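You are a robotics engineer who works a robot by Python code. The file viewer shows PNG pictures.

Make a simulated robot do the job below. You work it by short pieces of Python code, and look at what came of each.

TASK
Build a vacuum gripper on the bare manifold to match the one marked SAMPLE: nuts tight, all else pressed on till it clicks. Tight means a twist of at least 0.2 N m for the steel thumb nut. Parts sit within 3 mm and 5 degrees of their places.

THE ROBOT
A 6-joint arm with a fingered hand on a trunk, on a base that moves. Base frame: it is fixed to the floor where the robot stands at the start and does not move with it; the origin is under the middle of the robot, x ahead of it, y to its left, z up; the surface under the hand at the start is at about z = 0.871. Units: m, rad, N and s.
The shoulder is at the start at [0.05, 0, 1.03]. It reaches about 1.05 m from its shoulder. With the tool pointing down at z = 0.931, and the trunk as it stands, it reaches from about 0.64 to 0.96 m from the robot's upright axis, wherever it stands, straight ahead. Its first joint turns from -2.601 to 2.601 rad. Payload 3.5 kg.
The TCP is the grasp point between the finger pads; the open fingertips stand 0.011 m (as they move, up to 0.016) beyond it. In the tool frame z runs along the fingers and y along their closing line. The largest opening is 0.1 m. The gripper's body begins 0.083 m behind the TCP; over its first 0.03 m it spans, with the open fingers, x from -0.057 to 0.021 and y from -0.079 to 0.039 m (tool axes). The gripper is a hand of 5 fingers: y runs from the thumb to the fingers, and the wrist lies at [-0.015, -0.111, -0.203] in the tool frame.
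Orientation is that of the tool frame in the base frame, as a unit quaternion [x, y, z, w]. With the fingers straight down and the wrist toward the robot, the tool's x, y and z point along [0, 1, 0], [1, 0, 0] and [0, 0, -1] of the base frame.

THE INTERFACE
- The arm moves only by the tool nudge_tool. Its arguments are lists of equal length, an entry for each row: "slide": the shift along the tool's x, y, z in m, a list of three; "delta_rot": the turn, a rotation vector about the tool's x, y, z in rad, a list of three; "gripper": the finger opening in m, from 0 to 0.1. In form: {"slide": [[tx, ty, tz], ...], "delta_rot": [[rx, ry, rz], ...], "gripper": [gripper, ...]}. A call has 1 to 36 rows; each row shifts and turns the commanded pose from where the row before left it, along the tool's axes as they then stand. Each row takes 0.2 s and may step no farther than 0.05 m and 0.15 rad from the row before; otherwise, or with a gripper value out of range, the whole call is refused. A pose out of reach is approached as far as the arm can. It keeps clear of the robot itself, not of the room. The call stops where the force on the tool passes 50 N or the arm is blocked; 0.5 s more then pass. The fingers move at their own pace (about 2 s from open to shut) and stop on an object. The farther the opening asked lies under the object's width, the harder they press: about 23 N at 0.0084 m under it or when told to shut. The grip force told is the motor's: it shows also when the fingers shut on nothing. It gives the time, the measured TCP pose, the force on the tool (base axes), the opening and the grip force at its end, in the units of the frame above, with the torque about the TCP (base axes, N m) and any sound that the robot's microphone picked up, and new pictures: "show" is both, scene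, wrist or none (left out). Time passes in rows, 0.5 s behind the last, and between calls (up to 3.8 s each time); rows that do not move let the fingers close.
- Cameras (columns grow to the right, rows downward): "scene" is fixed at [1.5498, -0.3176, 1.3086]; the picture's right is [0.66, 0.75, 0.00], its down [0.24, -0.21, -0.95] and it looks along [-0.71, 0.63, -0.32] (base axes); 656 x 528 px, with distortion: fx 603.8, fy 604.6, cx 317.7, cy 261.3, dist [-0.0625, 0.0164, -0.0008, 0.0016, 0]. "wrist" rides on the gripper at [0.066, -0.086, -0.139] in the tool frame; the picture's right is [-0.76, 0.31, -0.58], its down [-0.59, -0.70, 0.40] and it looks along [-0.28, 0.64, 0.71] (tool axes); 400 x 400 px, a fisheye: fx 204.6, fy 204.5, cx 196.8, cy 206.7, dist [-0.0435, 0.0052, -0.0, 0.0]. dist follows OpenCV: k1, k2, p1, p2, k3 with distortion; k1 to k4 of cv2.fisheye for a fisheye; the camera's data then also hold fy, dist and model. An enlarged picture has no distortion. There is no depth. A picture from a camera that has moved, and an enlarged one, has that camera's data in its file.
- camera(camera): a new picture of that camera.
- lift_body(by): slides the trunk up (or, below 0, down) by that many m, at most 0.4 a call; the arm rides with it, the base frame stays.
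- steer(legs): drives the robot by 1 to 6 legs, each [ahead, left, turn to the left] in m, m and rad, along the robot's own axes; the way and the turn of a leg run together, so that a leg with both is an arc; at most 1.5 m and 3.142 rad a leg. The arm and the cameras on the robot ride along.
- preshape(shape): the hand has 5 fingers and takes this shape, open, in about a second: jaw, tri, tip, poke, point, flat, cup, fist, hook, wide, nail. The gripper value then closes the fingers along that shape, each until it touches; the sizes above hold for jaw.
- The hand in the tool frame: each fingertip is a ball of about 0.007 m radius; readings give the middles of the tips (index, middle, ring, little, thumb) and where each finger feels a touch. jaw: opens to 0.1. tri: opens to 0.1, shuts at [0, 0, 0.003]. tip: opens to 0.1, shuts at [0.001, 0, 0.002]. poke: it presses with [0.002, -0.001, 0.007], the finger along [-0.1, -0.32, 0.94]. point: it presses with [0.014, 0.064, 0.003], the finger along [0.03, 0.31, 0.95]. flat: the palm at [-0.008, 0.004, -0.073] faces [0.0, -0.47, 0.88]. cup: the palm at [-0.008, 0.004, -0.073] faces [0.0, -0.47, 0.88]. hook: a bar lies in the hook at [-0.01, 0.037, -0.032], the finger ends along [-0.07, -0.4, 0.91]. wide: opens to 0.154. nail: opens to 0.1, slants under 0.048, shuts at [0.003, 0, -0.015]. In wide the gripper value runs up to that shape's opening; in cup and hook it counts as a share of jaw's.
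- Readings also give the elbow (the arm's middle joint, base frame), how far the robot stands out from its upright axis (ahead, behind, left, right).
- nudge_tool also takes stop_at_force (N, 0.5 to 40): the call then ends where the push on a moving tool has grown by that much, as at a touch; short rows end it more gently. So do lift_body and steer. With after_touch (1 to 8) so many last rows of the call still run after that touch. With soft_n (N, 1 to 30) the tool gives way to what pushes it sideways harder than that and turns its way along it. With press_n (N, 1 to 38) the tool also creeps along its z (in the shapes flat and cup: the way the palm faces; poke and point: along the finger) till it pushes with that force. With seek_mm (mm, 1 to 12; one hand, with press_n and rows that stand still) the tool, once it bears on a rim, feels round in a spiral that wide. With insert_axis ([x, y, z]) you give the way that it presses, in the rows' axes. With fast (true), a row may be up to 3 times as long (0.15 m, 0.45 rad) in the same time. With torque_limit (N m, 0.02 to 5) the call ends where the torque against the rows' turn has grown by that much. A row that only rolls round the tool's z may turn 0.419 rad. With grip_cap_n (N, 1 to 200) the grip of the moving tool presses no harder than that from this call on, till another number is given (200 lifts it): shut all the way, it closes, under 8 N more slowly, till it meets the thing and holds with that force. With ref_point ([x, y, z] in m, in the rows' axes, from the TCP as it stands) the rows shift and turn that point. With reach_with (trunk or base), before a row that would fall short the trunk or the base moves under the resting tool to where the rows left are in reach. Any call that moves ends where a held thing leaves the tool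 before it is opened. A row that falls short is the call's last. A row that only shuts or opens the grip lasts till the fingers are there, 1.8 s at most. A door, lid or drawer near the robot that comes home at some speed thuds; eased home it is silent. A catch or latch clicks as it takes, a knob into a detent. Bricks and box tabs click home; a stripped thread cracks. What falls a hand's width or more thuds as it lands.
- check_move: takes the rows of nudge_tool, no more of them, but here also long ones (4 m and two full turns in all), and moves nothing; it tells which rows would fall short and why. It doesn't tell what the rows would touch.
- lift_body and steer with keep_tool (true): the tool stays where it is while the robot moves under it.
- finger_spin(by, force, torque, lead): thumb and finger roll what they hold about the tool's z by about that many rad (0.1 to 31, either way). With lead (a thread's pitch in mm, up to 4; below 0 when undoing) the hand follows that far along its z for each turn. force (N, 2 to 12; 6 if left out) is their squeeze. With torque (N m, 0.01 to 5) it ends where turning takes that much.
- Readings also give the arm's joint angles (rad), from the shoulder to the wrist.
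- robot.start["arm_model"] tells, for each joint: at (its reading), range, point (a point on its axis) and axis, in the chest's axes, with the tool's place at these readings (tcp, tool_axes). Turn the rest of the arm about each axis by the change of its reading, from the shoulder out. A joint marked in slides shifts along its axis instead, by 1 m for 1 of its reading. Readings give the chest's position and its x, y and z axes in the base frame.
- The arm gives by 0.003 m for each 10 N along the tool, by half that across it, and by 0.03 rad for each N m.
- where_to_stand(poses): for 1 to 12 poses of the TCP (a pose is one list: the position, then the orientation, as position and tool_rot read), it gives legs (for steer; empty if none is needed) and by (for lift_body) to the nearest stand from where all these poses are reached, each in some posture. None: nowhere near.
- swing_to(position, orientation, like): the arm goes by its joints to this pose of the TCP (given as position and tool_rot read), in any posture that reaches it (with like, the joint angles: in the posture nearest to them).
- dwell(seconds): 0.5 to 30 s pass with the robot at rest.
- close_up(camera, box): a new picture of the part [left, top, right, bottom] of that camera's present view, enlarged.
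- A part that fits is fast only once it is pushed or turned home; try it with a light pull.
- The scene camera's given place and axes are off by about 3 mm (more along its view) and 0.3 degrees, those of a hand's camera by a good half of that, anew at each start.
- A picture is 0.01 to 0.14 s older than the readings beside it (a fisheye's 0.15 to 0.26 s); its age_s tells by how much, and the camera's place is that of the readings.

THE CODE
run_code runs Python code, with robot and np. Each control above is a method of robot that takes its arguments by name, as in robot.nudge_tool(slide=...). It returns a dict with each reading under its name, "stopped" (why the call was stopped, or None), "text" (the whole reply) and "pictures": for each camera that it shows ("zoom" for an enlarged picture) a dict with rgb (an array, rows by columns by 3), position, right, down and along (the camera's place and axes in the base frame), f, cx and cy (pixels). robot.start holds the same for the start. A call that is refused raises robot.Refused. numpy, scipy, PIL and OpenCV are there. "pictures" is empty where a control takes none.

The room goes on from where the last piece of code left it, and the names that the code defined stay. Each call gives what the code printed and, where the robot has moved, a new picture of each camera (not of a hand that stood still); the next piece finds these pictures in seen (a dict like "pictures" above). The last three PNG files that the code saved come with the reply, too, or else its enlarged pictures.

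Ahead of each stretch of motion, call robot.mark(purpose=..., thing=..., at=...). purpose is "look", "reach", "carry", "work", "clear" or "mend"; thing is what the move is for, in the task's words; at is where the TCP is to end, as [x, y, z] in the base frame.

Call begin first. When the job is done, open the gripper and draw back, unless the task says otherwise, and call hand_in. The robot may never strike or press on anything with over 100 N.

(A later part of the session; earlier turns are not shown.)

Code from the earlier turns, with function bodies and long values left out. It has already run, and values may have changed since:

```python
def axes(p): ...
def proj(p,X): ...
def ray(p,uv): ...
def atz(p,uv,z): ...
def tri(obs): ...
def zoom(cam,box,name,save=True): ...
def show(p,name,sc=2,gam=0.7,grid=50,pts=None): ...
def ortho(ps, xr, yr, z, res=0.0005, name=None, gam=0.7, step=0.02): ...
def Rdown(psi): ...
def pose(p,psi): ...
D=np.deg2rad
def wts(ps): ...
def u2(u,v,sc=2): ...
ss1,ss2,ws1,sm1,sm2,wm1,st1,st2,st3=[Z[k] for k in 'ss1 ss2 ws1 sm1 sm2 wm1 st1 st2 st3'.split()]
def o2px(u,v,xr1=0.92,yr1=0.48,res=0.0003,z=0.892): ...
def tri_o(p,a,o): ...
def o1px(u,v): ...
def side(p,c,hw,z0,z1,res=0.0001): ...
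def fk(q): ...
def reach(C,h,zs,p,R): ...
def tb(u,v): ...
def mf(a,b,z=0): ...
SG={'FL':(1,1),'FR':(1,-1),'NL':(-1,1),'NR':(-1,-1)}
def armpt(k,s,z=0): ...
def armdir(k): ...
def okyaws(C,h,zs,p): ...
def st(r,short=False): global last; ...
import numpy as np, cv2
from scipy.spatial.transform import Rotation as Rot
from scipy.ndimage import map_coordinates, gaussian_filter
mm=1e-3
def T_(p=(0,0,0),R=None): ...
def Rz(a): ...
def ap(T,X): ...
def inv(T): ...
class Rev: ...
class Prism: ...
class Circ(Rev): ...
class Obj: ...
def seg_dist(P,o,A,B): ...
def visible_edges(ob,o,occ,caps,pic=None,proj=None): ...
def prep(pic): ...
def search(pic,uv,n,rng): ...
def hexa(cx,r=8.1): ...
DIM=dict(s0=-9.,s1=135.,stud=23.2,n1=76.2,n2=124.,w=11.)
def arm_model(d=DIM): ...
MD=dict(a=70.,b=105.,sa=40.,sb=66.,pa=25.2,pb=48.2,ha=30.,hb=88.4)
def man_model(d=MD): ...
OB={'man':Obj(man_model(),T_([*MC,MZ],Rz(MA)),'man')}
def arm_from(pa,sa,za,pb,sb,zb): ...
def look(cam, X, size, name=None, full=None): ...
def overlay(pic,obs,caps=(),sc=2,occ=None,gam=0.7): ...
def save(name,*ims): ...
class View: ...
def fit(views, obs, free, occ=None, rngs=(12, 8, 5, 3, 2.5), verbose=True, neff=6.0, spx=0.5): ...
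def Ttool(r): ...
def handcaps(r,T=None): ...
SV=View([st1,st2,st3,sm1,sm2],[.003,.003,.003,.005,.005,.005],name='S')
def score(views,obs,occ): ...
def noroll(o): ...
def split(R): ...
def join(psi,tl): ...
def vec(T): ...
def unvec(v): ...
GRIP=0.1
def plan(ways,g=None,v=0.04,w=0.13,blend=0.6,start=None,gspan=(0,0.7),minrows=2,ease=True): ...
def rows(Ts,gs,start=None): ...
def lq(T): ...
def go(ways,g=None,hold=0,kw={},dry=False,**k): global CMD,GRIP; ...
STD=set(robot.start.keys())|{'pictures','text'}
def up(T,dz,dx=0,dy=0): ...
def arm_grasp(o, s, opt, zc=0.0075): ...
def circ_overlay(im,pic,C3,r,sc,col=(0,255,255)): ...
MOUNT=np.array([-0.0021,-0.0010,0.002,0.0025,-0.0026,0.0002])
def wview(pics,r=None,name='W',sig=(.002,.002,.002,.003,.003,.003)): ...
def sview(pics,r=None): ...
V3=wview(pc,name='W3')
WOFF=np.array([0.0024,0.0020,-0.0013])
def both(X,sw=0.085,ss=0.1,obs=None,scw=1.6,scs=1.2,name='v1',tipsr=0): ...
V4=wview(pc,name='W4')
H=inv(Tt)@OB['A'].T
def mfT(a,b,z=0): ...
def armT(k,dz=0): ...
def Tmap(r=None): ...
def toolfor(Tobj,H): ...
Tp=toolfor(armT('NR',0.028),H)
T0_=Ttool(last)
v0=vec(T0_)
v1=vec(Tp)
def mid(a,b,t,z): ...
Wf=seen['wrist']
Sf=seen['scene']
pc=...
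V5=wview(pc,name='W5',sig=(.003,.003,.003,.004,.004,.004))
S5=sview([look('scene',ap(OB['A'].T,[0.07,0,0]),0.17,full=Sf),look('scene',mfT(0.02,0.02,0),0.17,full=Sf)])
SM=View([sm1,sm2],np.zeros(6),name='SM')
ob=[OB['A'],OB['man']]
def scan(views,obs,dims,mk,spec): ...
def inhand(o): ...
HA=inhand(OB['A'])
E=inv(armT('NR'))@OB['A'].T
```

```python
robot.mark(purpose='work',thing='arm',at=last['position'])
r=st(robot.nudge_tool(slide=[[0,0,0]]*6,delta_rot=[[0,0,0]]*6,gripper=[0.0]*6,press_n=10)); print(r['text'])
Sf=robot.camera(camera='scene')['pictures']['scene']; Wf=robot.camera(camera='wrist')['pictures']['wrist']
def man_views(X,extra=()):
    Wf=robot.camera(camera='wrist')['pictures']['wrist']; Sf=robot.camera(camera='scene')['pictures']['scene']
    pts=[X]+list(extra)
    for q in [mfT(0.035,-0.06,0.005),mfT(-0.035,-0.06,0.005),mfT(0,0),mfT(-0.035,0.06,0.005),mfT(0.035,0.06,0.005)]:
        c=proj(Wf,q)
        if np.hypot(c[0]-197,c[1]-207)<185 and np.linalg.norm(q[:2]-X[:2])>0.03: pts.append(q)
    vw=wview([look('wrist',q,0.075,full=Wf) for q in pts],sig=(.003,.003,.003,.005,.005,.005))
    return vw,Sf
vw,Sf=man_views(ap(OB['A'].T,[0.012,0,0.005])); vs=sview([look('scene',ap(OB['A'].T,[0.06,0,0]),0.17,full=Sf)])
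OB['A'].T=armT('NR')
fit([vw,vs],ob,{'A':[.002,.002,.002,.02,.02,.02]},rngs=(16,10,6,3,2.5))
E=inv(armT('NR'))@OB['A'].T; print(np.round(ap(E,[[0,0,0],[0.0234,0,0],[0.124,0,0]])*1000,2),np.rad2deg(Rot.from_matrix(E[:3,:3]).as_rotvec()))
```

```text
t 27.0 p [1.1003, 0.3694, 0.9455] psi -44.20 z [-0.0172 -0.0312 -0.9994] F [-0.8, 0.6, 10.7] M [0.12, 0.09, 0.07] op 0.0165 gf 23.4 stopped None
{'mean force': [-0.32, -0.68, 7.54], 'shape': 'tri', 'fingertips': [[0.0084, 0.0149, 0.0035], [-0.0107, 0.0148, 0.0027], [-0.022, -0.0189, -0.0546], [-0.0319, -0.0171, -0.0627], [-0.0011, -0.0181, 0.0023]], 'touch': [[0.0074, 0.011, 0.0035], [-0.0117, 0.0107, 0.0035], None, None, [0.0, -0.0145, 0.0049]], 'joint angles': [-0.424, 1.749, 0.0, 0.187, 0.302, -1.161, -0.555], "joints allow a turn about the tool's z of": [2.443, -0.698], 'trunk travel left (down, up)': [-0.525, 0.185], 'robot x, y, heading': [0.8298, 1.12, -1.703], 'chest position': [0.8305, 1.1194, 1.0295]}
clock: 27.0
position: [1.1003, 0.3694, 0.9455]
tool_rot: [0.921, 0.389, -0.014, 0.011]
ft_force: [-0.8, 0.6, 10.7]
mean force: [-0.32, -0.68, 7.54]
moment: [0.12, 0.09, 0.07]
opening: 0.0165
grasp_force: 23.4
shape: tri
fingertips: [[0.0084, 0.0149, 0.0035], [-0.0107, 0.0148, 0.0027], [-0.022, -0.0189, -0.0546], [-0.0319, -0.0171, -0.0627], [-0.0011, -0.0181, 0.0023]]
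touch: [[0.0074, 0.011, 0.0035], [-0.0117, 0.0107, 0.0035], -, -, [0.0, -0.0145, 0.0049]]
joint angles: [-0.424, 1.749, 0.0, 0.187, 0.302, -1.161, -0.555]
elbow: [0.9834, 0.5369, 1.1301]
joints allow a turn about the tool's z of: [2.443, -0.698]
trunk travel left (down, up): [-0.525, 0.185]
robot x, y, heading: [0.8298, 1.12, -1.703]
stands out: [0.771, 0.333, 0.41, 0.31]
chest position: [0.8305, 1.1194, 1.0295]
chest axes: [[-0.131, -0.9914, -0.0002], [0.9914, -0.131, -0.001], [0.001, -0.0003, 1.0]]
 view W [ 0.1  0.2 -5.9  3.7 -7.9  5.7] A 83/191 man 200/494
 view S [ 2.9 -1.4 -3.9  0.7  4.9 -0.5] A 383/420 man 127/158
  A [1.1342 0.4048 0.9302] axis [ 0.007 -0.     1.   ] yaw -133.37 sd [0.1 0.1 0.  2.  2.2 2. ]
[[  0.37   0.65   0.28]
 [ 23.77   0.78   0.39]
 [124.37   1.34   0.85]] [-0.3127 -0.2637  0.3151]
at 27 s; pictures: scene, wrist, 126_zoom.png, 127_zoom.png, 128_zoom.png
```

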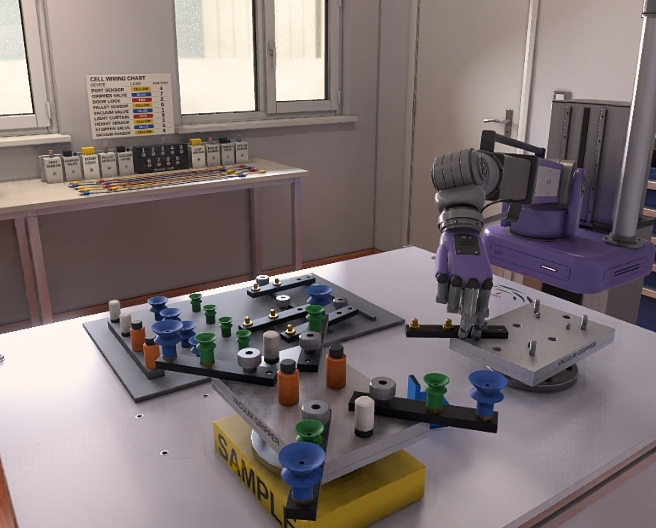

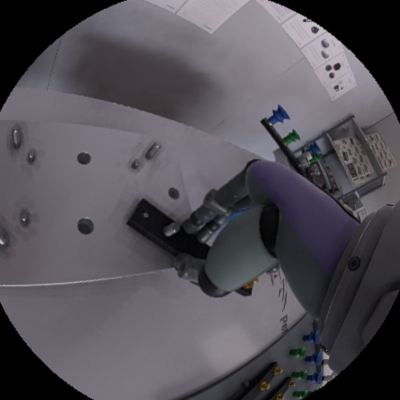

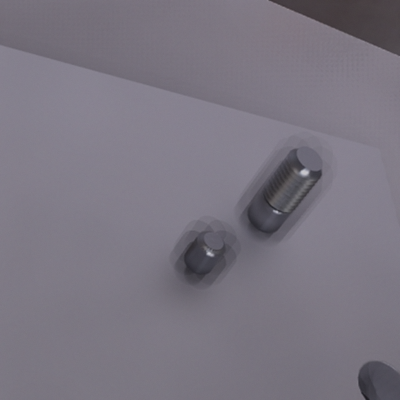

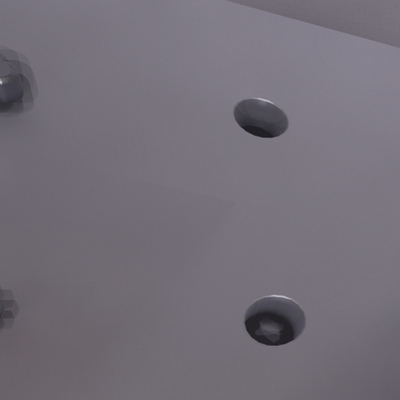

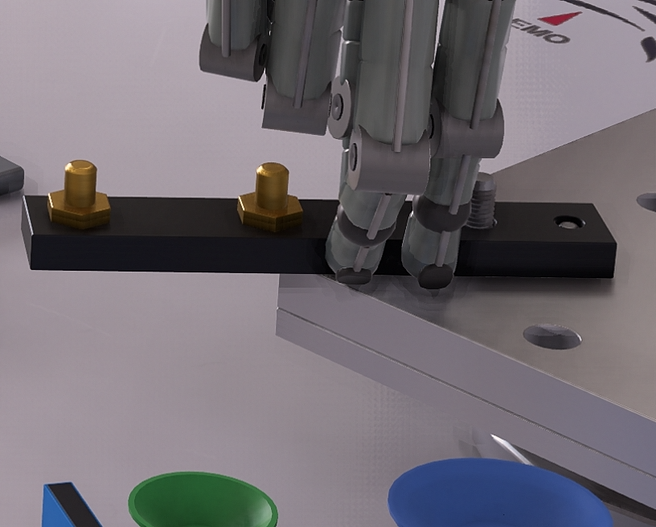

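```python
def coarse(views,obs,occ,mode,R=0.006,step=0.0005,Rz_=0.0):
    # grid search of a shift: mode 'cam' moves the views, 'obj' moves the objects
    a=np.arange(-R,R+1e-9,step); az=np.arange(-Rz_,Rz_+1e-9,step) if Rz_ else np.array([0.]); G=np.stack(np.meshgrid(a,a,az,indexing='ij'),-1).reshape(-1,3); tot=np.zeros(len(G))
    for v in views:
        for p in v.pics:
            f=prep(p); gx=np.stack([gaussian_filter(c,1.2,order=(0,1)) for c in f]); gy=np.stack([gaussian_filter(c,1.2,order=(1,0)) for c in f])
            xx=(gx*gx).sum(0); xy=(gx*gy).sum(0); yy=(gy*gy).sum(0); h,w=xx.shape
            for o in obs:
                Pl,Tl=visible_edges(o,p['position'],occ,v.caps,p,proj)
                if len(Pl)<3: continue
                k=max(1,len(Pl)//250); Pl=Pl[::k];Tl=Tl[::k]
                X=ap(o.T,Pl); uv=proj(p,X); t=proj(p,X+1e-4*Tl@o.T[:3,:3].T)-uv; t/=np.linalg.norm(t,axis=1,keepdims=True)+1e-12
                J=np.stack([(proj(p,X+1e-4*e)-uv)/1e-4 for e in np.eye(3)],-1); Q=uv[None]+np.einsum('nij,gj->gni',J,G)
                iu=np.clip(np.rint(Q[...,0]).astype(int),0,w-1); iv=np.clip(np.rint(Q[...,1]).astype(int),0,h-1); A,B,C_=xx[iv,iu],xy[iv,iu],yy[iv,iu]
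                gn=np.sqrt(np.maximum(t[:,1]**2*A-2*t[:,0]*t[:,1]*B+t[:,0]**2*C_,0)); gt=np.sqrt(np.maximum(t[:,0]**2*A+2*t[:,0]*t[:,1]*B+t[:,1]**2*C_,0))
                tot+=k*np.clip(gn-1.5*gt,0,0.012).sum(1)
    b=G[tot.argmax()]
    if mode=='cam':
        for v in views: v.d[:3]-=b
    else:
        for o in obs: o.T[:3,3]+=b
    return np.round(b*1000,1)
def woff(v):
    R=v.T[:3,:3]; return v.d[:3]-R@MOUNT[:3]+np.cross(v.d[3:]-R@MOUNT[3:],v.T[:3,3]-np.array(v.raw[0]['position']))
print([np.round(woff(v)*1000,1) for v in (V3,V4,V5)])
WT=np.array([0.003,0.0025,-0.0017]); WM=np.array([0.003,0.004,-0.003])
OB['A'].T=armT('NR'); PLACED={'NR':'A'}
def chain(*segs,kw={},hold=1):
    # several planned stretches in one call; each seg = (ways, g, options)
    global GRIP,CMD
    g0=GRIP; Ts=[];gs=[];T=Ttool(last)
    for ways,g,k in segs:
        a,b=plan(ways,g,start=T,**k); Ts+=a; gs+=list(b); T=a[-1]; GRIP=float(b[-1])
    Ts+=[T]*hold; gs+=[gs[-1]]*hold; A=np.array([lq(T) for T in Ts])
    if A[:,0].min()<0.482 or A[:,0].max()>0.8105 or A[:,1].max()>1.99 or len(Ts)>36:
        GRIP=g0; raise Exception('rows %d L %.3f..%.3f q6max %.2f'%(len(Ts),A[:,0].min(),A[:,0].max(),A[:,1].max()))
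    r=robot.nudge_tool(**rows(Ts,gs),**kw); CMD=Ts[-1]; st(r,True); E=Ttool(r)
    print('   rows',len(Ts),'err mm',np.round((E[:3,3]-CMD[:3,3])*1000,1),'mrad',np.round(Rot.from_matrix(E[:3,:3]@CMD[:3,:3].T).as_rotvec()*1000,1),{k:v for k,v in r.items() if k not in STD and 'joints allow' not in k})
    return r
def release(g,lift=0.002,rise=0.03):
    T=Ttool(last); robot.mark(purpose='clear',thing=THING,at=[float(x) for x in up(T,rise)[:3,3]])
    return chain(([up(T,lift)],None,dict(minrows=1)),([up(T,lift)],g,dict(minrows=1)),hold=0)
THING='arm'
release(0.036,0.002)
WOFF=WT.copy()
G=arm_grasp(OB['D'],0.047,'ii',zc=0.009); G[:3,3]-=WOFF; print(G[:3,3])
T=Ttool(last); v0=vec(T); v1=vec(G)
robot.mark(purpose='reach',thing='arm',at=[float(x) for x in G[:3,3]])
r=chain(([up(T,0.035),mid(v0,v1,0.15,0.995),mid(v0,v1,0.9,0.965),up(G,0.03)],0.038,dict(v=0.045)))
```

```text
[array([ 2.8,  2.1, -1.7]), array([ 3.3,  3.4, -1. ]), array([ 2.9,  4. , -3.2])]
t 28.9 p [1.1006, 0.3677, 0.9442] psi -44.19 z [-0.0112 -0.0351 -0.9993] F [-1.3, -0.6, 2.6] M [-0.06, -0.09, -0.05] op 0.0363 gf 0.0 stopped None
   rows 2 err mm [ 0.3 -1.7 -3.3] mrad [-4.  -6.   0.1] {'touch': [[0.0131, 0.0283, 0.011], None, None, None, None]}
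[0.6755 0.3789 0.898 ]
t 30.9 p [0.8792, 0.3738, 0.9801] psi -23.92 z [-0.008  -0.0171 -0.9998] F [0.3, 0.3, -0.4] M [0.0, 0.0, 0.05] op 0.0367 gf 0.1 stopped None
   rows 14 err mm [203.7  -5.1  52.1] mrad [ -15.     4.3 -330.8] {'out of reach, approached as far as the arm can': "row 8 (row 8: the arm would meet the robot's body; short by 0.043 m and 0.07 rad)"}
at 31 s; pictures: scene, wrist
```

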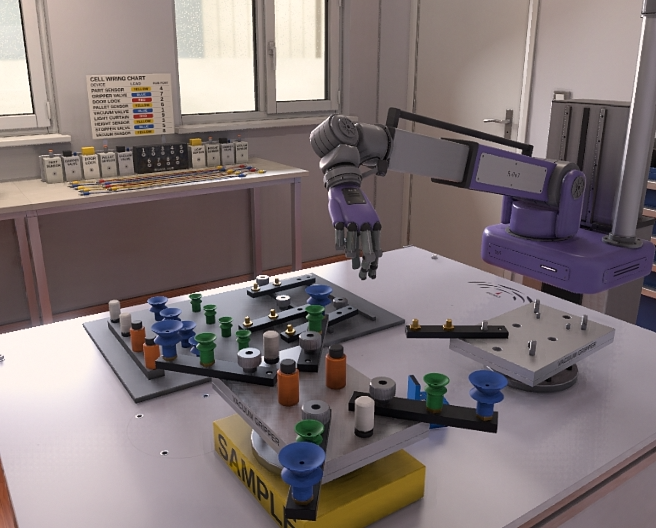

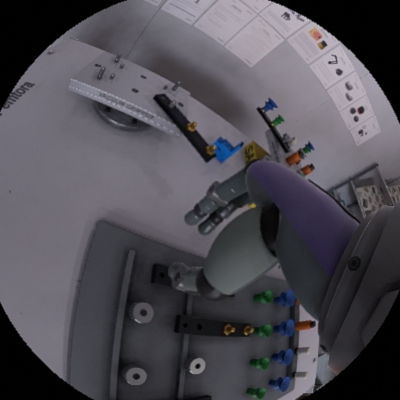

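```python
print(last['joint angles'],last["joints allow a turn about the tool's z of"])
def chk(*ways,**k):
    Ts,gs=plan(list(ways),None,v=0.08,w=0.2,**k); return robot.check_move(**rows(Ts,gs))
r=chk(up(G,0.03)); print(r['text'])
for nm,p in [('D',up(G,0.0)[:3,3]),('B',[0.796,0.285,0.896]),('C',[0.862,0.32,0.9]),('NL',armT('NL',0.012)[:3,3]+[-0.028,0.036,0])]:
    for psi in (-40,-30,-20,-10,-5,10,20,36):
        r=chk(T_(p,Rdown(D(psi)))); print(nm,psi,np.round(lq(T_(p,Rdown(D(psi)))),2),r['text'].replace('\n',' | ')[:230])
```

```text
1: the arm would meet the robot's body; short by 0.024 m and 0.035 rad; the last pose is in reach with the trunk moved by 0.1 m; with reach_with the robot looks for a place from which the rows are in reach)
fingertips at the last pose, as now bent (base frame): [[0.702, 0.385, 0.922], [0.701, 0.369, 0.922], [0.657, 0.358, 0.967], [0.657, 0.348, 0.975], [0.649, 0.382, 0.923]]
D -40 [0.68 1.46] every row is in reach | fingertips at the last pose, as now bent (base frame): [[0.701, 0.369, 0.892], [0.691, 0.357, 0.892], [0.648, 0.373, 0.937], [0.642, 0.364, 0.945], [0.655, 0.397, 0.893]]
D -30 [0.7  1.56] would fall short: row 1, 2, 3, 4, 5 (row 1: the arm would meet the robot's body; short by 0.023 m and 0.017 rad; the last pose is in reach with the trunk moved by 0.05 m; with reach_with the robot looks for a place from which the 
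D -20 [0.72 1.66] would fall short: row 1, 2, 3, 4, 5 (row 1: the arm would meet the robot's body; short by 0.025 m and 0.0 rad; the last pose is in reach with the trunk moved by 0.05 m; with reach_with the robot looks for a place from which the ro
D -10 [0.74 1.76] would fall short: row 1, 2, 3, 4, 5 (row 1: the arm would meet the robot's body; short by 0.025 m and 0.035 rad; the last pose is in reach with the trunk moved by 0.05 m; with reach_with the robot looks for a place from which the 
D -5 [0.75 1.81] would fall short: row 1, 2, 3, 4, 5 (row 1: the arm would meet the robot's body; short by 0.025 m and 0.035 rad; the last pose is in reach with the trunk moved by 0.05 m; with reach_with the robot looks for a place from which the 
D 10 [0.77 1.95] would fall short: row 1, 2, 3, 4, 5 (row 1: the arm would meet the robot's body; short by 0.025 m and 0.07 rad; another posture of the arm reaches the last pose; with reach_with the robot looks for a place from which the rows are 
D 20 [0.79 2.03] would fall short: row 1, 2, 3, 4, 5, 6 (row 1: the arm would meet the robot's body; short by 0.018 m and 0.07 rad; the last pose is in reach with the trunk moved by 0.05 m; with reach_with the robot looks for a place from which th
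D 36 [0.81 2.15] would fall short: row 1, 2, 3, 4, 5, 6, 7, 8 (row 1: the arm would meet the robot's body; short by 0.012 m and 0.052 rad; the last pose is in reach with the trunk moved by 0.15 m; with reach_with the robot looks for a place from w
B -40 [0.74 1.34] every row is in reach | fingertips at the last pose, as now bent (base frame): [[0.821, 0.275, 0.89], [0.811, 0.263, 0.89], [0.768, 0.279, 0.935], [0.763, 0.271, 0.943], [0.776, 0.303, 0.891]]
B -30 [0.76 1.44] every row is in reach | fingertips at the last pose, as now bent (base frame): [[0.823, 0.28, 0.89], [0.815, 0.266, 0.89], [0.77, 0.274, 0.935], [0.766, 0.265, 0.943], [0.773, 0.299, 0.891]]
B -20 [0.78 1.54] would fall short: row 1, 2, 3, 4 (row 1: the arm would meet the robot's body; short by 0.023 m and 0.017 rad; the last pose is in reach with the trunk moved by 0.05 m; with reach_with the robot looks for a place from which the row
B -10 [0.8  1.64] would fall short: row 1, 2, 3, 4 (row 1: the arm would meet the robot's body; short by 0.025 m and 0.035 rad; the last pose is in reach with the trunk moved by 0.05 m; with reach_with the robot looks for a place from which the row
B -5 [0.81 1.69] would fall short: row 1, 2, 3, 4 (row 1: the arm would meet the robot's body; short by 0.025 m and 0.052 rad; the last pose is in reach with the trunk moved by 0.05 m; with reach_with the robot looks for a place from which the row
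B 10 [0.83 1.84] would fall short: row 1, 2, 3, 4, 5 (row 1: the arm would meet the robot's body; short by 0.016 m and 0.07 rad; no clear posture reaches the last pose from here; it does with the base 0.1 m ahead and 0.0 to the left and the trunk 
B 20 [0.85 1.93] would fall short: row 1, 2, 3, 4, 5, 6 (row 1: the arm would meet the robot's body; short by 0.012 m and 0.07 rad; no clear posture reaches the last pose from here; it does with the base 0.1 m ahead and 0.0 to the left; it does wi
B 36 [0.87 2.06] would fall short: row 1, 2, 3, 4, 5, 6, 7, 8 (row 1: the arm would meet the robot's body; short by 0.008 m and 0.052 rad; no clear posture reaches the last pose from here; it does with the base 0.141 m ahead and -0.141 to the left
C -40 [0.7  1.31] every row is in reach | fingertips at the last pose, as now bent (base frame): [[0.887, 0.31, 0.894], [0.877, 0.298, 0.894], [0.834, 0.314, 0.939], [0.829, 0.306, 0.947], [0.842, 0.338, 0.895]]
C -30 [0.72 1.4 ] every row is in reach | fingertips at the last pose, as now bent (base frame): [[0.889, 0.315, 0.894], [0.881, 0.301, 0.894], [0.836, 0.309, 0.939], [0.832, 0.3, 0.947], [0.839, 0.334, 0.895]]
C -20 [0.73 1.5 ] would fall short: row 1, 2 (row 1: the arm would meet the robot's body; short by 0.041 m and 0.035 rad; another posture of the arm reaches the last pose; with reach_with the robot looks for a place from which the rows are in reach
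C -10 [0.75 1.6 ] would fall short: row 1, 2 (row 1: the arm would meet the robot's body; short by 0.049 m and 0.122 rad; the last pose is in reach with the trunk moved by 0.05 m; with reach_with the robot looks for a place from which the rows are 
C -5 [0.76 1.65] would fall short: row 1, 2, 3, 4 (row 1: the arm would meet the robot's body; short by 0.016 m and 0.052 rad; the last pose is in reach with the trunk moved by 0.05 m; with reach_with the robot looks for a place from which the row
C 10 [0.79 1.8 ] would fall short: row 1, 2, 3, 4, 5 (row 1: the arm would meet the robot's body; short by 0.011 m and 0.07 rad; the last pose is in reach with the trunk moved by 0.05 m; with reach_with the robot looks for a place from which the r
C 20 [0.81 1.9 ] would fall short: row 1, 2, 3, 4, 5, 6 (row 1: the arm would meet the robot's body; short by 0.008 m and 0.07 rad; the last pose is in reach with the trunk moved by 0.05 m; with reach_with the robot looks for a place from which th
C 36 [0.83 2.03] would fall short: row 1, 2, 3, 4, 5, 6, 7, 8 (row 1: the arm would meet the robot's body; short by 0.005 m and 0.052 rad; no clear posture reaches the last pose from here; it does with the base 0.1 m ahead and 0.0 to the left and 
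NL -40 [0.52 1.22] every row is in reach | fingertips at the last pose, as now bent (base frame): [[1.138, 0.528, 0.937], [1.127, 0.516, 0.937], [1.085, 0.532, 0.982], [1.079, 0.523, 0.99], [1.092, 0.556, 0.938]]
NL -30 [0.54 1.28] every row is in reach | fingertips at the last pose, as now bent (base frame): [[1.139, 0.532, 0.937], [1.131, 0.519, 0.937], [1.086, 0.527, 0.982], [1.082, 0.518, 0.99], [1.089, 0.552, 0.938]]
NL -20 [0.55 1.36] every row is in reach | fingertips at the last pose, as now bent (base frame): [[1.14, 0.537, 0.937], [1.134, 0.522, 0.937], [1.089, 0.523, 0.982], [1.086, 0.513, 0.99], [1.087, 0.548, 0.938]]
NL -10 [0.57 1.45] every row is in reach | fingertips at the last pose, as now bent (base frame): [[1.14, 0.542, 0.937], [1.137, 0.526, 0.937], [1.092, 0.519, 0.982], [1.091, 0.509, 0.99], [1.086, 0.543, 0.938]]
NL -5 [0.58 1.5 ] would fall short: row 1, 2, 3, 4, 5, 6 (row 1: the arm would meet the robot's body; short by 0.007 m and 0.0 rad; another posture of the arm reaches the last pose; with reach_with the robot looks for a place from which the rows ar
NL 10 [0.61 1.64] would fall short: row 1, 2, 3, 4, 5, 6 (row 1: the arm would meet the robot's body; short by 0.024 m and 0.052 rad; the last pose is in reach with the trunk moved by 0.1 m; with reach_with the robot looks for a place from which th
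NL 20 [0.63 1.74] would fall short: row 1, 2, 3, 4, 5, 6 (row 1: the arm would meet the robot's body; short by 0.024 m and 0.07 rad; the last pose is in reach with the trunk moved by 0.1 m; with reach_with the robot looks for a place from which the
NL 36 [0.66 1.89] would fall short: row 1, 2, 3, 4, 5, 6, 7, 8 (row 1: the arm would meet the robot's body; short by 0.016 m and 0.052 rad; the last pose is in reach with the trunk moved by 0.1 m; with reach_with the robot looks for a place from wh
at 31 s; pictures: scene, wrist
```

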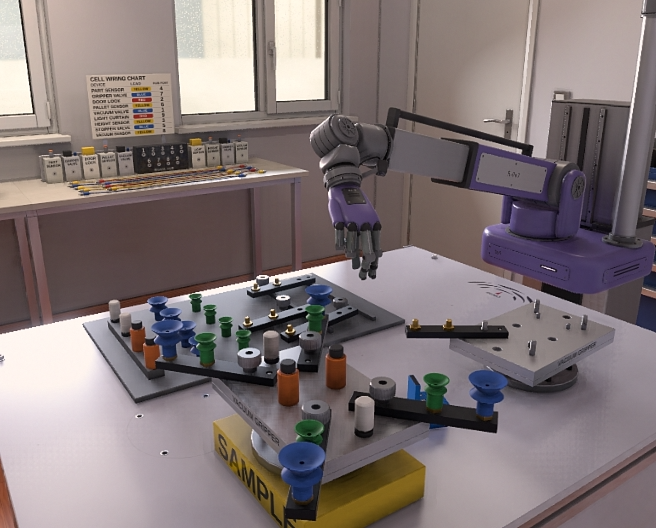

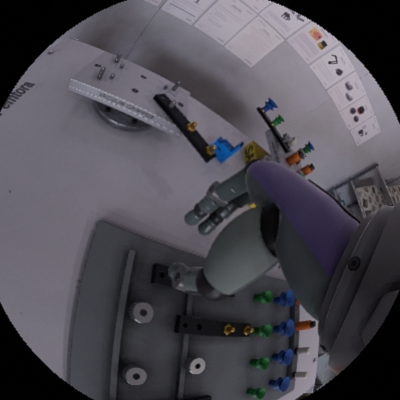

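```python
robot.mark(purpose='reach',thing='arm',at=[float(x) for x in G[:3,3]])
r=st(robot.lift_body(by=0.15,keep_tool=True))
GRIP=0.037
def chain(*segs,kw={},hold=1,dry=False):
    global GRIP,CMD
    g0=GRIP; Ts=[];gs=[];T=Ttool(last)
    for ways,g,k in segs:
        a,b=plan(ways,g,start=T,**k); Ts+=a; gs+=list(b); T=a[-1]; GRIP=float(b[-1])
    Ts+=[T]*hold; gs+=[gs[-1]]*hold; A=np.array([lq(T) for T in Ts]); rw=rows(Ts,gs); g1=GRIP; GRIP=g0
    info='rows %d L %.3f..%.3f q6max %.2f'%(len(Ts),A[:,0].min(),A[:,0].max(),A[:,1].max())
    if len(Ts)>36: raise Exception(info)
    c=robot.check_move(**rw)['text'].split('\n')[0]
    if dry: print(info,c); return Ts
    if not c.startswith('every row is in reach'): raise Exception(info+' '+c)
    r=robot.nudge_tool(**rw,**kw); GRIP=g1; CMD=Ts[-1]; st(r,True); E=Ttool(r)
    print('   rows',len(Ts),'err mm',np.round((E[:3,3]-CMD[:3,3])*1000,1),'mrad',np.round(Rot.from_matrix(E[:3,:3]@CMD[:3,:3].T).as_rotvec()*1000,1),{k:v for k,v in r.items() if k not in STD and 'joints allow' not in k})
    return r
v0=vec(Ttool(last)); v1=vec(G)
r=chain(([mid(v0,v1,0.85,0.955),up(G,0.03)],0.038,dict(v=0.045)))
```

```text
t 33.8 p [0.8793, 0.3734, 0.9777] psi -23.99 z [-0.008  -0.0171 -0.9998] F [0.4, 0.1, 0.4] M [0.01, 0.0, -0.03] op 0.0367 gf 0.0 stopped None
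{'shape': 'tri', 'fingertips': [[0.0073, 0.0262, 0.0042], [-0.0081, 0.0261, 0.0035], [-0.0228, -0.0163, -0.0405], [-0.0332, -0.016, -0.0489], [-0.0004, -0.0265, 0.0034]], 'joint angles': [-0.058, 1.574, 0.0, 0.183, 0.613, -1.354, -1.302], 'trunk travel left (down, up)': [-0.675, 0.035], 'robot x, y, heading': [0.8297, 1.12, -1.703], 'chest position': [0.8291, 1.1192, 1.1801]}
t 35.7 p [0.6747, 0.3788, 0.9284] psi -5.11 z [ 0.0027 -0.003  -1.    ] F [0.8, 0.0, -0.6] M [0.01, -0.01, 0.01] op 0.0367 gf 0.1 stopped None
   rows 8 err mm [-0.8 -0.1  0.4] mrad [ 0.4 -2.9 -2.4] {}
at 36 s; pictures: scene, wrist
```

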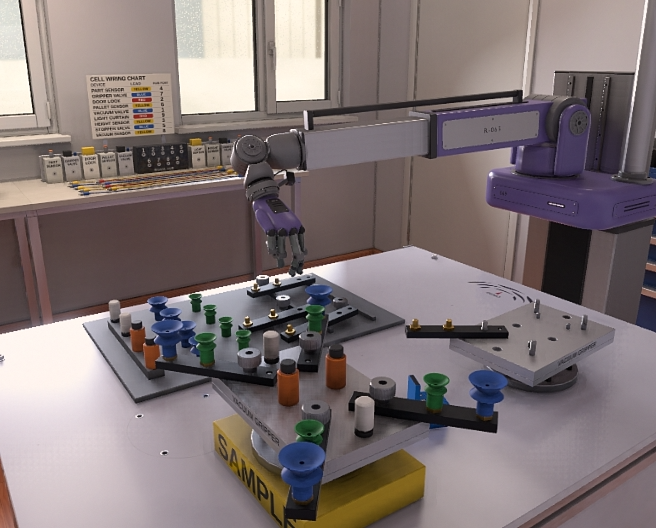

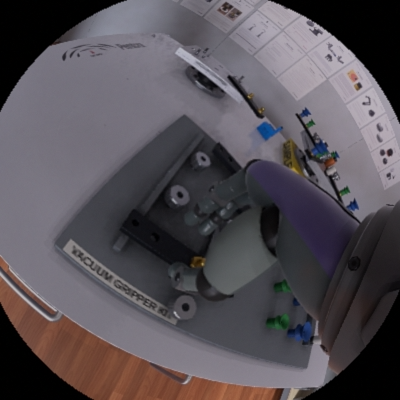

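```python
ONTRAY=[k for k in OB if k not in ('man','A')]
def tray_fix(target,names,Xs=None,freeT=None,showit=True):
    # wrist view against the known parts nearby -> local map offset
    global WOFF
    Wf=robot.camera(camera='wrist')['pictures']['wrist']; obs=[OB[k] for k in names]
    Xs=Xs or [ap(o.T,[0.012,0,0.008]) for o in obs]
    v=wview([look('wrist',X,0.07,full=Wf) for X in Xs],sig=(.003,.003,.003,.004,.004,.004)); occ=[OB[k] for k in ONTRAY]
    print('coarse',coarse([v],obs,occ,'cam',R=0.005))
    fit([v],obs,freeT or {},occ=occ,rngs=(8,6,4,2.5,2.5)); WOFF=woff(v); print('WOFF',np.round(WOFF*1000,1))
    save('v1',*[overlay(p,obs,v.caps,sc=1,gam=.5,occ=occ) for p in v.pics[:3]])
    return v
v=tray_fix('D',['D','N2','N4','N1'])
```

```text
coarse [ 2.5 -2.5  0. ]
 view W [-0.4  4.5 -3.9 -9.9  2.4 -2.4] D 170/234 N2 192/419 N1 319/427 N4 109/242
WOFF [ 0.5  5.2 -1.3]
at 36 s; pictures: v1.png
```

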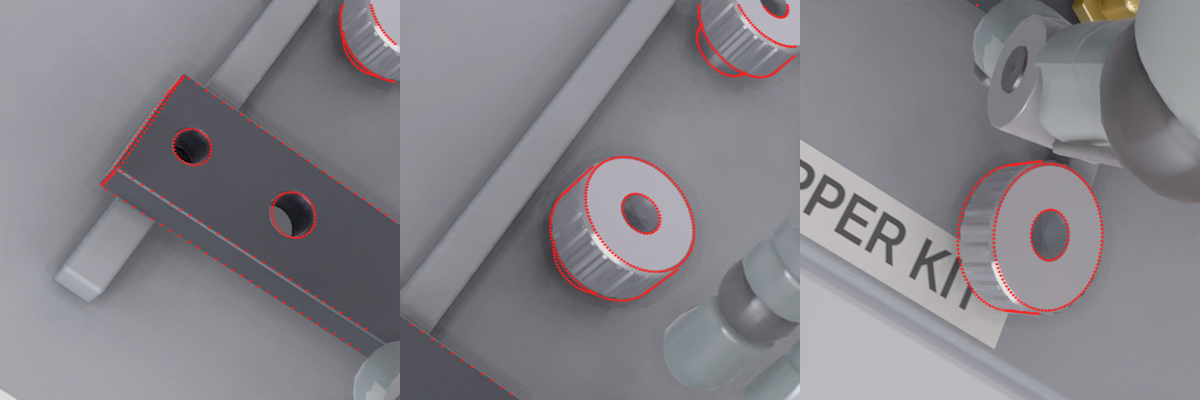

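```python
MOUNT[0]=-0.0003; WOFF=woff(v); print(WOFF)
def grab(G,g_open,thing,v=0.012):
    robot.mark(purpose='reach',thing=thing,at=[float(x) for x in G[:3,3]])
    return chain(([G],g_open,dict(v=v)),([G],0.0,dict(minrows=1)),hold=0)
G=arm_grasp(OB['D'],0.047,'ii',zc=0.009); G[:3,3]-=WOFF
r=grab(G,0.036,'arm'); print(r['fingertips'])
H=inv(Tmap())@OB['D'].T; print(H)
```

```text
[ 0.0004  0.0035 -0.0013]
t 38.5 p [0.6783, 0.3772, 0.8968] psi -4.46 z [ 0.0014 -0.0015 -1.    ] F [-0.1, 0.2, -0.6] M [-0.01, -0.01, 0.0] op 0.0167 gf 23.2 stopped None
   rows 6 err mm [ 0.2 -0.6 -0.9] mrad [ 1.9 -1.6  8.9] {'touch': [[0.0086, 0.0124, 0.004], [-0.0083, 0.0127, 0.003], None, None, [-0.0001, -0.0118, 0.0022]]}
[[0.008, 0.0165, 0.0044], [-0.0097, 0.0161, 0.0037], [-0.0231, -0.0181, -0.0467], [-0.0306, -0.0182, -0.0564], [-0.0005, -0.0171, 0.0031]]
[[-1.     -0.0089  0.002   0.0476]
 [-0.0089  1.      0.0014  0.0002]
 [-0.002   0.0014 -1.      0.0112]
 [ 0.      0.      0.      1.    ]]
at 39 s; pictures: scene, wrist
```

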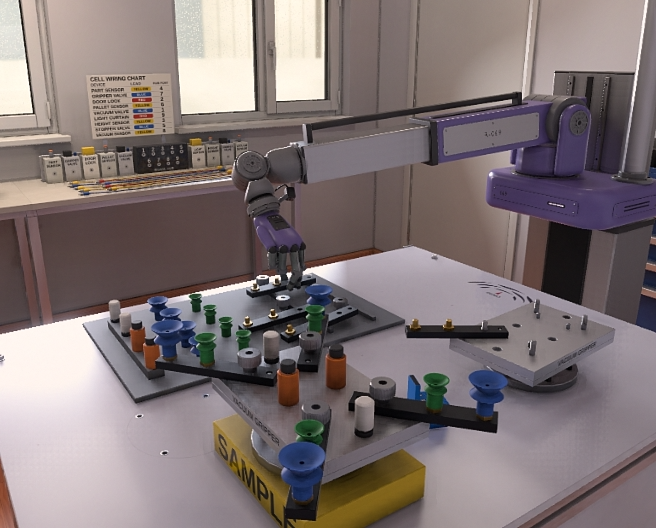

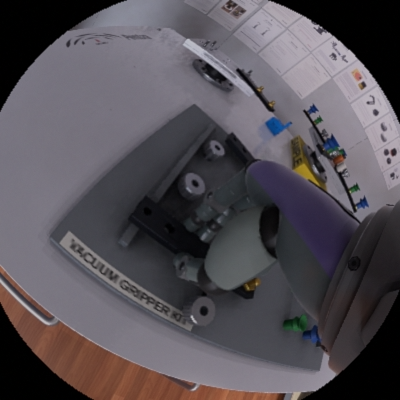

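```python
def droop(H,a=0.03):
    # the outer end sinks about the grip
    s=ap(inv(H),[0,0,0.003]); return H@T_(s)@T_(R=Rot.from_rotvec([0,a,0]).as_matrix())@T_(-s)
def carry_arm(name,k,H,t1=0.15,z1=0.965):
    global WOFF
    WOFF=WM.copy(); Tp=toolfor(armT(k,0.028),H); T=Ttool(last); v0=vec(T); v1=vec(Tp)
    robot.mark(purpose='carry',thing='arm',at=[float(x) for x in toolfor(armT(k),H)[:3,3]])
    r=chain(([up(T,0.03),mid(v0,v1,t1,z1),mid(v0,v1,0.6,0.998),mid(v0,v1,0.95,0.995),Tp],None,dict(v=0.035,w=0.12)))
    OB[name].T=Tmap()@H; ONTRAY.remove(name)
def onman(): return [OB['man']]+[OB[n] for n in PLACED.values()]
def meas_arm(name,k,coarse_=True):
    global WOFF
    o=OB[name]; H0=inhand(o); vw,Sf=man_views(ap(o.T,[0.012,0,0.0])); vs=sview([look('scene',ap(o.T,[0.05,0,0]),0.17,full=Sf)]); fixed=onman(); occ=fixed+[o]
    if coarse_: print('coarse cam',coarse([vw],fixed,occ,'cam',R=0.004))
    fit([vw],fixed,{},occ=occ,rngs=(8,5,3),verbose=False); WOFF=woff(vw); o.T=Tmap()@H0
    if coarse_: print('coarse obj',coarse([vw,vs],[o],occ,'obj',R=0.003,Rz_=0.003))
    fit([vw,vs],occ,{name:[.003,.003,.003,.03,.03,.03]},rngs=(10,7,4,2.5,2.5)); WOFF=woff(vw); print('WOFF',np.round(WOFF*1000,1))
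    E=inv(armT(k))@o.T; print('holes',np.round(ap(E,[[0,0,0],[0.0234,0,0]])*1000-[[0,0,0],[23.4,0,0]],2).tolist(),'deg',np.round(np.rad2deg(Rot.from_matrix(E[:3,:3]).as_rotvec()),2))
    save('v1',overlay(vw.pics[0],occ,vw.caps,sc=1.3,gam=.5),overlay(vs.pics[0],occ,vs.caps,sc=1)); return vw,vs
WM=np.array([0.0018,0.0028,-0.003])
H=droop(H); carry_arm('D','NL',H)
vw,vs=meas_arm('D','NL')
```

```text
t 44.6 p [1.1127, 0.5353, 0.972] psi -144.10 z [-0.0222  0.0181 -0.9996] F [0.0, 0.5, -1.5] M [-0.04, -0.02, 0.02] op 0.0152 gf 23.0 stopped None
   rows 25 err mm [ 1.9 -2.  -0.1] mrad [-4.   4.8 -7.2] {'touch': [[0.0088, 0.0117, 0.0035], [-0.0096, 0.0112, 0.0026], None, None, [0.0011, -0.0135, 0.0028]]}
coarse cam [-0.5  0.   0. ]
coarse obj [-2.5 -1.5 -3. ]
 view W [ 2.6  4.2 -3.2  2.1 -5.4 -3.5] man 676/936 D 74/220 A 241/434
 view S [ 2.9 -1.4 -3.9  0.7  4.9 -0.5] man 335/450 A 101/109 D 153/354
  D [1.1404 0.4985 0.9558] axis [0.025 0.005 1.   ] yaw 124.65 sd [0.1 0.1 0.  3.3 5.2 1. ]
WOFF [ 2.9  3.6 -1.8]
holes [[-2.44, 2.01, 25.84], [-2.44, 1.53, 26.07]] deg [ 1.36 -0.57 -1.15]
at 45 s; pictures: scene, wrist, v1.png
```

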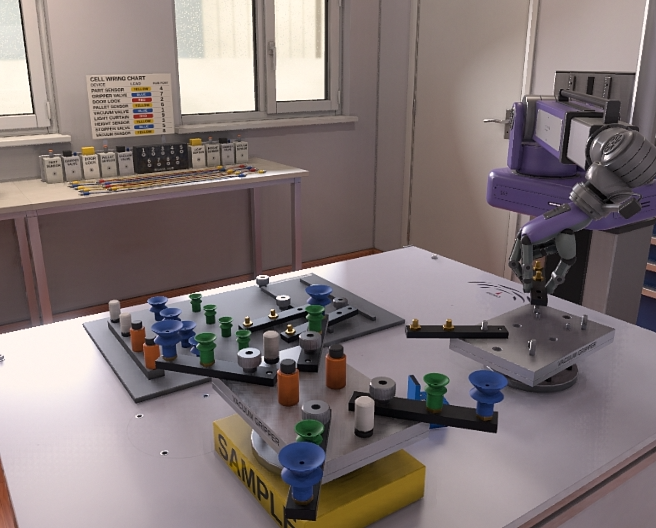

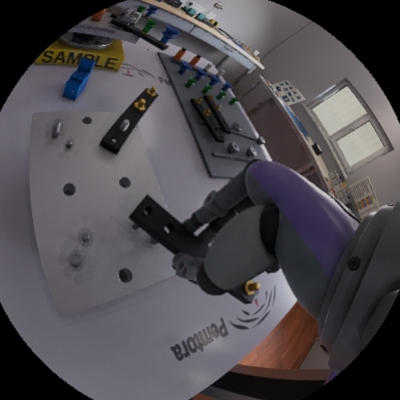

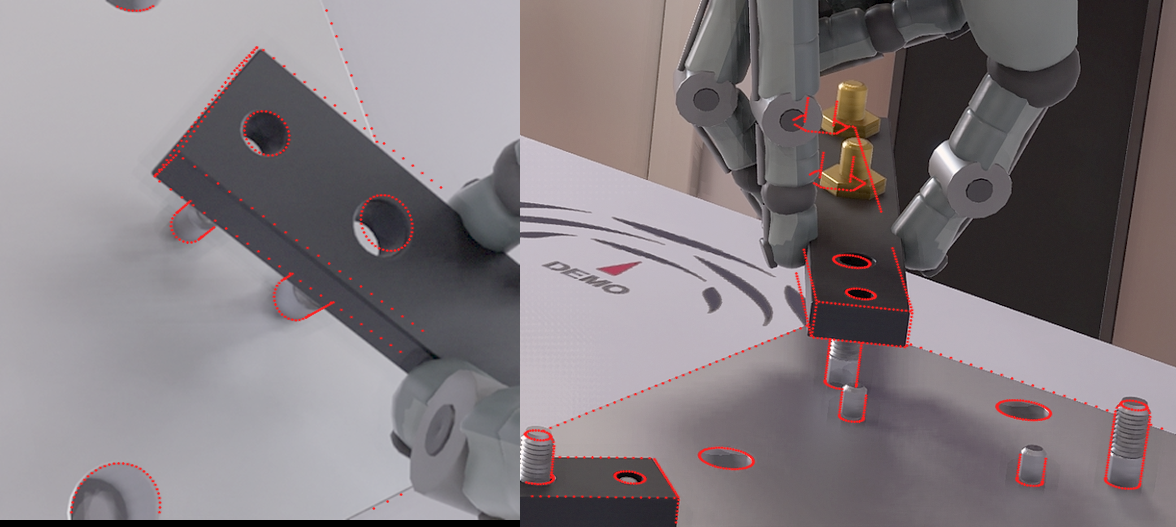

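```python
def tens(p,s):
    key='_t%g'%s
    if key not in p:
        f=prep(p); gx=np.stack([gaussian_filter(c,s,order=(0,1)) for c in f]); gy=np.stack([gaussian_filter(c,s,order=(1,0)) for c in f]); k=(s/1.2)**2
        p[key]=(k*(gx*gx).sum(0),k*(gx*gy).sum(0),k*(gy*gy).sum(0))
    return p[key]
def cem(views,o,occ,sig,c=None,iters=14,n=2500,seed=0):
    # cross-entropy search of the object's pose on the edge score
    rs=np.random.RandomState(seed); c=o.T[:3,3].copy() if c is None else c; Dd=[]
    for v in views:
        for raw,p in zip(v.raw,v.pics):
            Pl,Tl=visible_edges(o,p['position'],occ,v.caps,p,proj)
            if len(Pl)<10: continue
            k=max(1,len(Pl)//220); Pl=Pl[::k];Tl=Tl[::k]
            X=ap(o.T,Pl); uv=proj(p,X); t=proj(p,X+1e-4*Tl@o.T[:3,:3].T)-uv; t/=np.linalg.norm(t,axis=1,keepdims=True)+1e-12
            J=np.stack([(proj(p,X+1e-4*e)-uv)/1e-4 for e in np.eye(3)]+[(proj(p,X+1e-3*np.cross(e,X-c))-uv)/1e-3 for e in np.eye(3)],-1); Dd.append((raw,uv,t,J,k))
    sig=np.array(sig,float); m=np.zeros(6); Cv=np.diag(sig**2)+1e-16*np.eye(6)
    for it in range(iters):
        s=3. if it<4 else 2. if it<8 else 1.2; G=rs.multivariate_normal(m,Cv,n); tot=np.zeros(n)
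        for raw,uv,t,J,k in Dd:
            xx,xy,yy=tens(raw,s); h,w=xx.shape; Q=uv[None]+np.einsum('nij,gj->gni',J,G)
            iu=np.clip(np.rint(Q[...,0]).astype(int),0,w-1); iv=np.clip(np.rint(Q[...,1]).astype(int),0,h-1); A,B,C_=xx[iv,iu],xy[iv,iu],yy[iv,iu]
            gn=np.sqrt(np.maximum(t[:,1]**2*A-2*t[:,0]*t[:,1]*B+t[:,0]**2*C_,0)); gt=np.sqrt(np.maximum(t[:,0]**2*A+2*t[:,0]*t[:,1]*B+t[:,1]**2*C_,0))
            tot+=k*np.sqrt(np.clip(gn-1.5*gt,0,0.03)).sum(1)
        e=G[np.argsort(-tot)[:60]]; m=e.mean(0); Cv=1.6*np.cov(e.T)+np.diag((0.02*sig)**2)+1e-16*np.eye(6)
    Rm=Rot.from_rotvec(m[3:]).as_matrix(); o.T[:3,3]=c+m[:3]+Rm@(o.T[:3,3]-c); o.T[:3,:3]=Rm@o.T[:3,:3]
    return np.round(m*1000,1)
def meas_arm(name,k):
    global WOFF
    o=OB[name]; H0=inhand(o); vw,Sf=man_views(ap(o.T,[0.012,0,0.0])); vs=sview([look('scene',ap(o.T,[0.05,0,0]),0.17,full=Sf)]); fixed=onman(); occ=fixed+[o]
    coarse([vw],fixed,occ,'cam',R=0.004)
    fit([vw],fixed,{},occ=occ,rngs=(8,5,3),verbose=False); WOFF=woff(vw); o.T=Tmap()@H0
    print('cem',cem([vw,vs],o,occ,[.0015,.0015,.0015,.025,.025,.025],c=Tmap()[:3,3]))
    fit([vw,vs],occ,{name:[.003,.003,.003,.03,.03,.03]},rngs=(6,4,2.5,2.5)); WOFF=woff(vw); print('WOFF',np.round(WOFF*1000,1))
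    E=inv(armT(k))@o.T; print('holes',np.round(ap(E,[[0,0,0],[0.0234,0,0]])*1000-[[0,0,0],[23.4,0,0]],2).tolist(),'deg',np.round(np.rad2deg(Rot.from_matrix(E[:3,:3]).as_rotvec()),2))
    save('v1',overlay(vw.pics[0],occ,vw.caps,sc=1.3,gam=.5),overlay(vs.pics[0],occ,vs.caps,sc=1)); return vw,vs
OB['D'].T=Tmap()@H
vw,vs=meas_arm('D','NL'); print(inhand(OB['D']))
```

```text
cem [  0.5   0.5  -1.   25.1  27.5 -78.3]
 view W [ 2.4  4.  -3.   3.4 -6.3 -3.2] man 662/919 D 203/222 A 239/435
 view S [ 2.9 -1.4 -3.9  0.7  4.9 -0.5] man 323/442 A 99/105 D 290/395
  D [1.1405 0.4986 0.9558] axis [ 0.017 -0.033  0.999] yaw 120.80 sd [0.  0.  0.  2.  3.3 0.6]
WOFF [ 2.8  3.5 -1.7]
holes [[-2.44, 1.84, 25.89], [-2.54, -0.21, 26.75]] deg [-0.24 -2.1  -5.01]
[[-0.996  -0.0888  0.0088  0.0476]
 [-0.0887  0.996   0.0132  0.0032]
 [-0.0099  0.0124 -0.9999  0.0132]
 [ 0.      0.      0.      1.    ]]
at 45 s; pictures: v1.png
```

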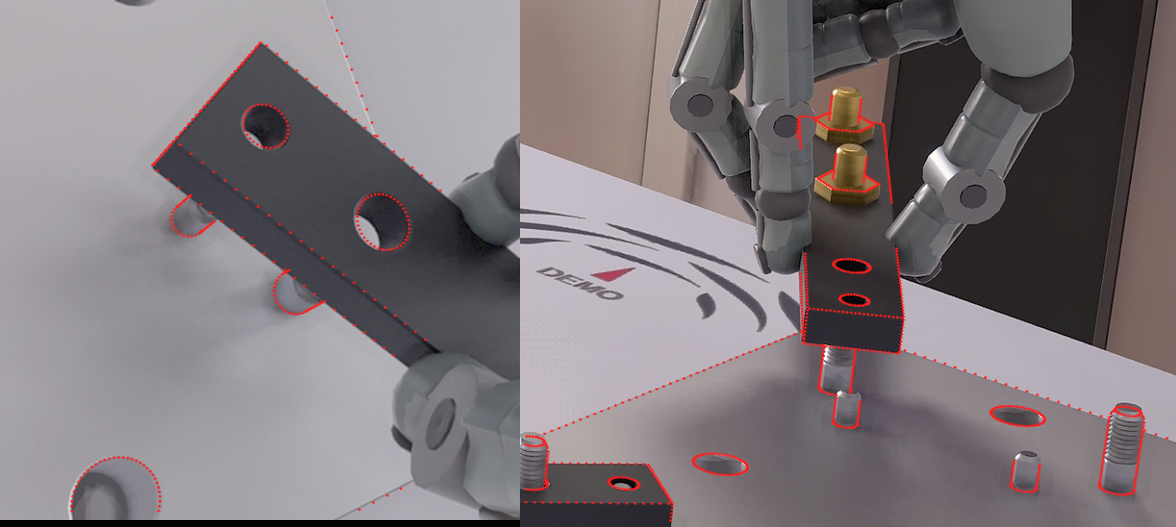

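```python
def insert_arm(name,k):
    Hh=inhand(OB[name]); robot.mark(purpose='carry',thing='arm',at=[float(x) for x in toolfor(armT(k),Hh)[:3,3]])
    r=chain(([toolfor(armT(k,0.025),Hh),toolfor(armT(k,0.022),Hh),toolfor(armT(k,-0.0015),Hh)],None,dict(v=0.003,w=0.04,blend=0.4)),hold=0,kw=dict(stop_at_force=6))
    OB[name].T=Tmap()@Hh; E=inv(armT(k))@OB[name].T; print('by readings',np.round(ap(E,[[0,0,0],[0.0234,0,0]])*1000-[[0,0,0],[23.4,0,0]],2).tolist())
    both(ap(OB[name].T,[0.02,0,0.005]),sw=0.09,obs=[],ss=0.17,scw=1.3,scs=1)
insert_arm('D','NL')
```

```text
t 47.3 p [1.1069, 0.5382, 0.9537] psi -139.44 z [ 0.0022 -0.0143 -0.9999] F [-2.4, 0.6, -1.4] M [0.0, 0.02, -0.07] op 0.0153 gf 22.9 stopped stopped in row 11: the force on the tool changed by as much as was asked; the commanded pose now lies on the row's line, as far along as the tool got
   rows 14 err mm [-2.2  1.8 10.8] mrad [ 1.  -6.5 -5.8] {'touch': [[0.0108, 0.0113, 0.0034], [-0.0076, 0.0108, 0.0029], None, None, [0.0013, -0.0135, 0.0032]], 'stopped in row 11': "the force on the tool changed by as much as was asked; the commanded pose now lies on the row's line, as far along as the tool got"}
by readings [[2.66, 0.94, 9.49], [2.66, 0.8, 9.42]]
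at 47 s; pictures: scene, wrist, v1.png
```

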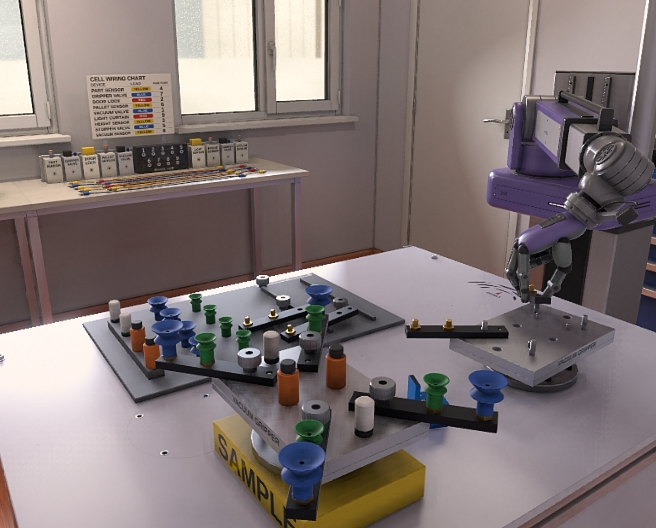

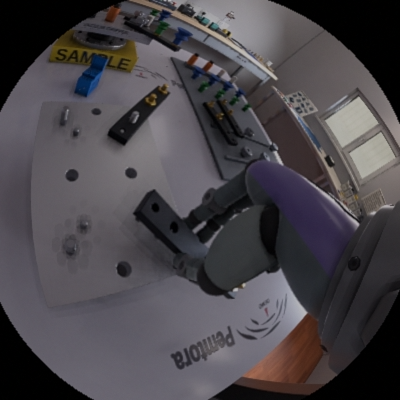

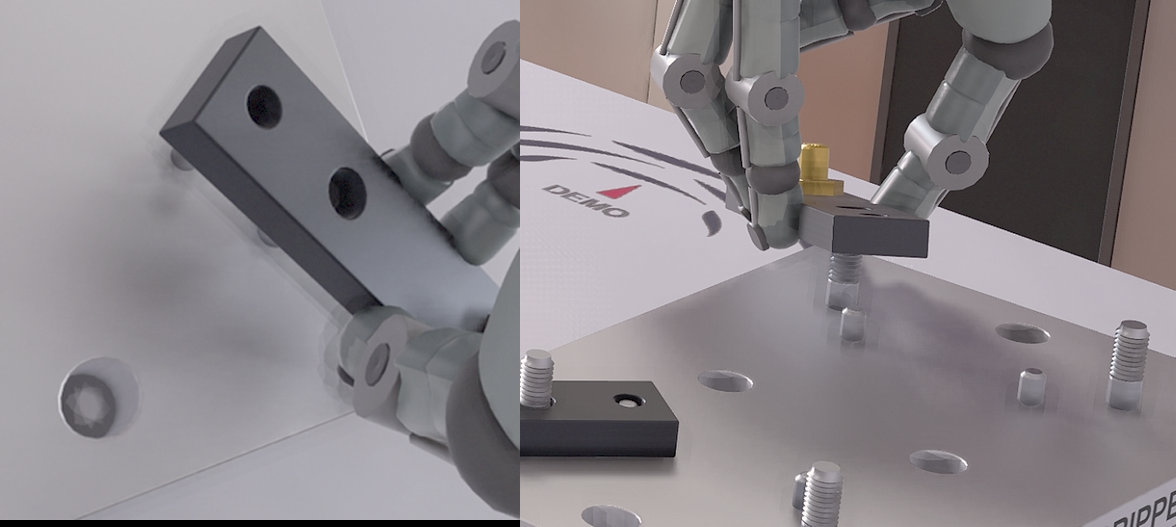

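```python
def camtool(v): return ap(inv(v.T),np.array(v.raw[0]['position']))
for nm,v in (('V3',V3),('V4',V4),('V5',V5),('hover D',vw)): print(nm,camtool(v))
print('start',ap(inv(Ttool(robot.start)),robot.start['pictures']['wrist']['position']))
r=robot.camera(camera='wrist'); print(r['text'][:600]); print({k:v for k,v in r.items() if k not in ('pictures','text')})
print(ap(inv(Ttool(last)),r['pictures']['wrist']['position']))
o=OB['D']; Hs=inhand(o); o.T=Tmap()@droop(Hs,0.3); o.T=T_(Tmap()[:3,3])@T_(R=Rz(0.12))@T_(-Tmap()[:3,3])@o.T
vw2,Sf=man_views(ap(o.T,[0.012,0,0.0])); vs2=sview([look('scene',ap(o.T,[0.05,0,0]),0.17,full=Sf)]); fixed=onman(); occ=fixed+[o]
coarse([vw2],fixed,occ,'cam',R=0.004); fit([vw2],fixed,{},occ=occ,rngs=(8,5,3))
for i in range(2): print(cem([vw2,vs2],o,occ,np.array([.002,.002,.002,.06,.06,.06])/(1+i),c=Tmap()[:3,3]))
fit([vw2,vs2],occ,{'D':[.003,.003,.003,.05,.05,.05]},rngs=(6,4,2.5,2.5)); print(woff(vw2))
E=inv(armT('NL'))@o.T; print('holes',np.round(ap(E,[[0,0,0],[0.0234,0,0]])*1000-[[0,0,0],[23.4,0,0]],2).tolist(),'deg',np.round(np.rad2deg(Rot.from_matrix(E[:3,:3]).as_rotvec()),2))
save('v1',overlay(vw2.pics[0],occ,vw2.caps,sc=1.5,gam=.5),overlay(vs2.pics[0],occ,vs2.caps,sc=1.2))
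```

```text
V3 [ 0.0648 -0.0857 -0.1397]
V4 [ 0.064  -0.0847 -0.1396]
V5 [ 0.0654 -0.0853 -0.1408]
hover D [ 0.0658 -0.0856 -0.1379]
start [ 0.0653 -0.0856 -0.1394]
taken
{'stopped': None, 'taken': ''}
[ 0.0671 -0.0849 -0.1405]
 view W [ 3.6  5.7 -6.5 -6.2 -1.7 -2.9] man 673/923 A 258/476
[  0.6  -0.8   0.9  -6.6  21.1 -44.2]
[ 0.2 -0.4  0.   0.5 -2.5  1.9]
 view W [ 3.7  5.1 -5.7 -2.2 -2.2 -3.4] man 694/945 D 176/223 A 260/476
 view S [ 2.9 -1.4 -3.9  0.7  4.9 -0.5] man 446/598 A 136/146 D 219/274
  D [1.1424 0.504  0.9548] axis [-0.185  0.223  0.957] yaw 129.91 sd [0.1 0.  0.  1.9 2.4 1.3]
[ 0.0035  0.0039 -0.0039]
holes [[0.82, -2.84, 24.82], [-0.24, -1.23, 18.04]] deg [-0.57 16.83  4.08]
at 47 s; pictures: v1.png
```

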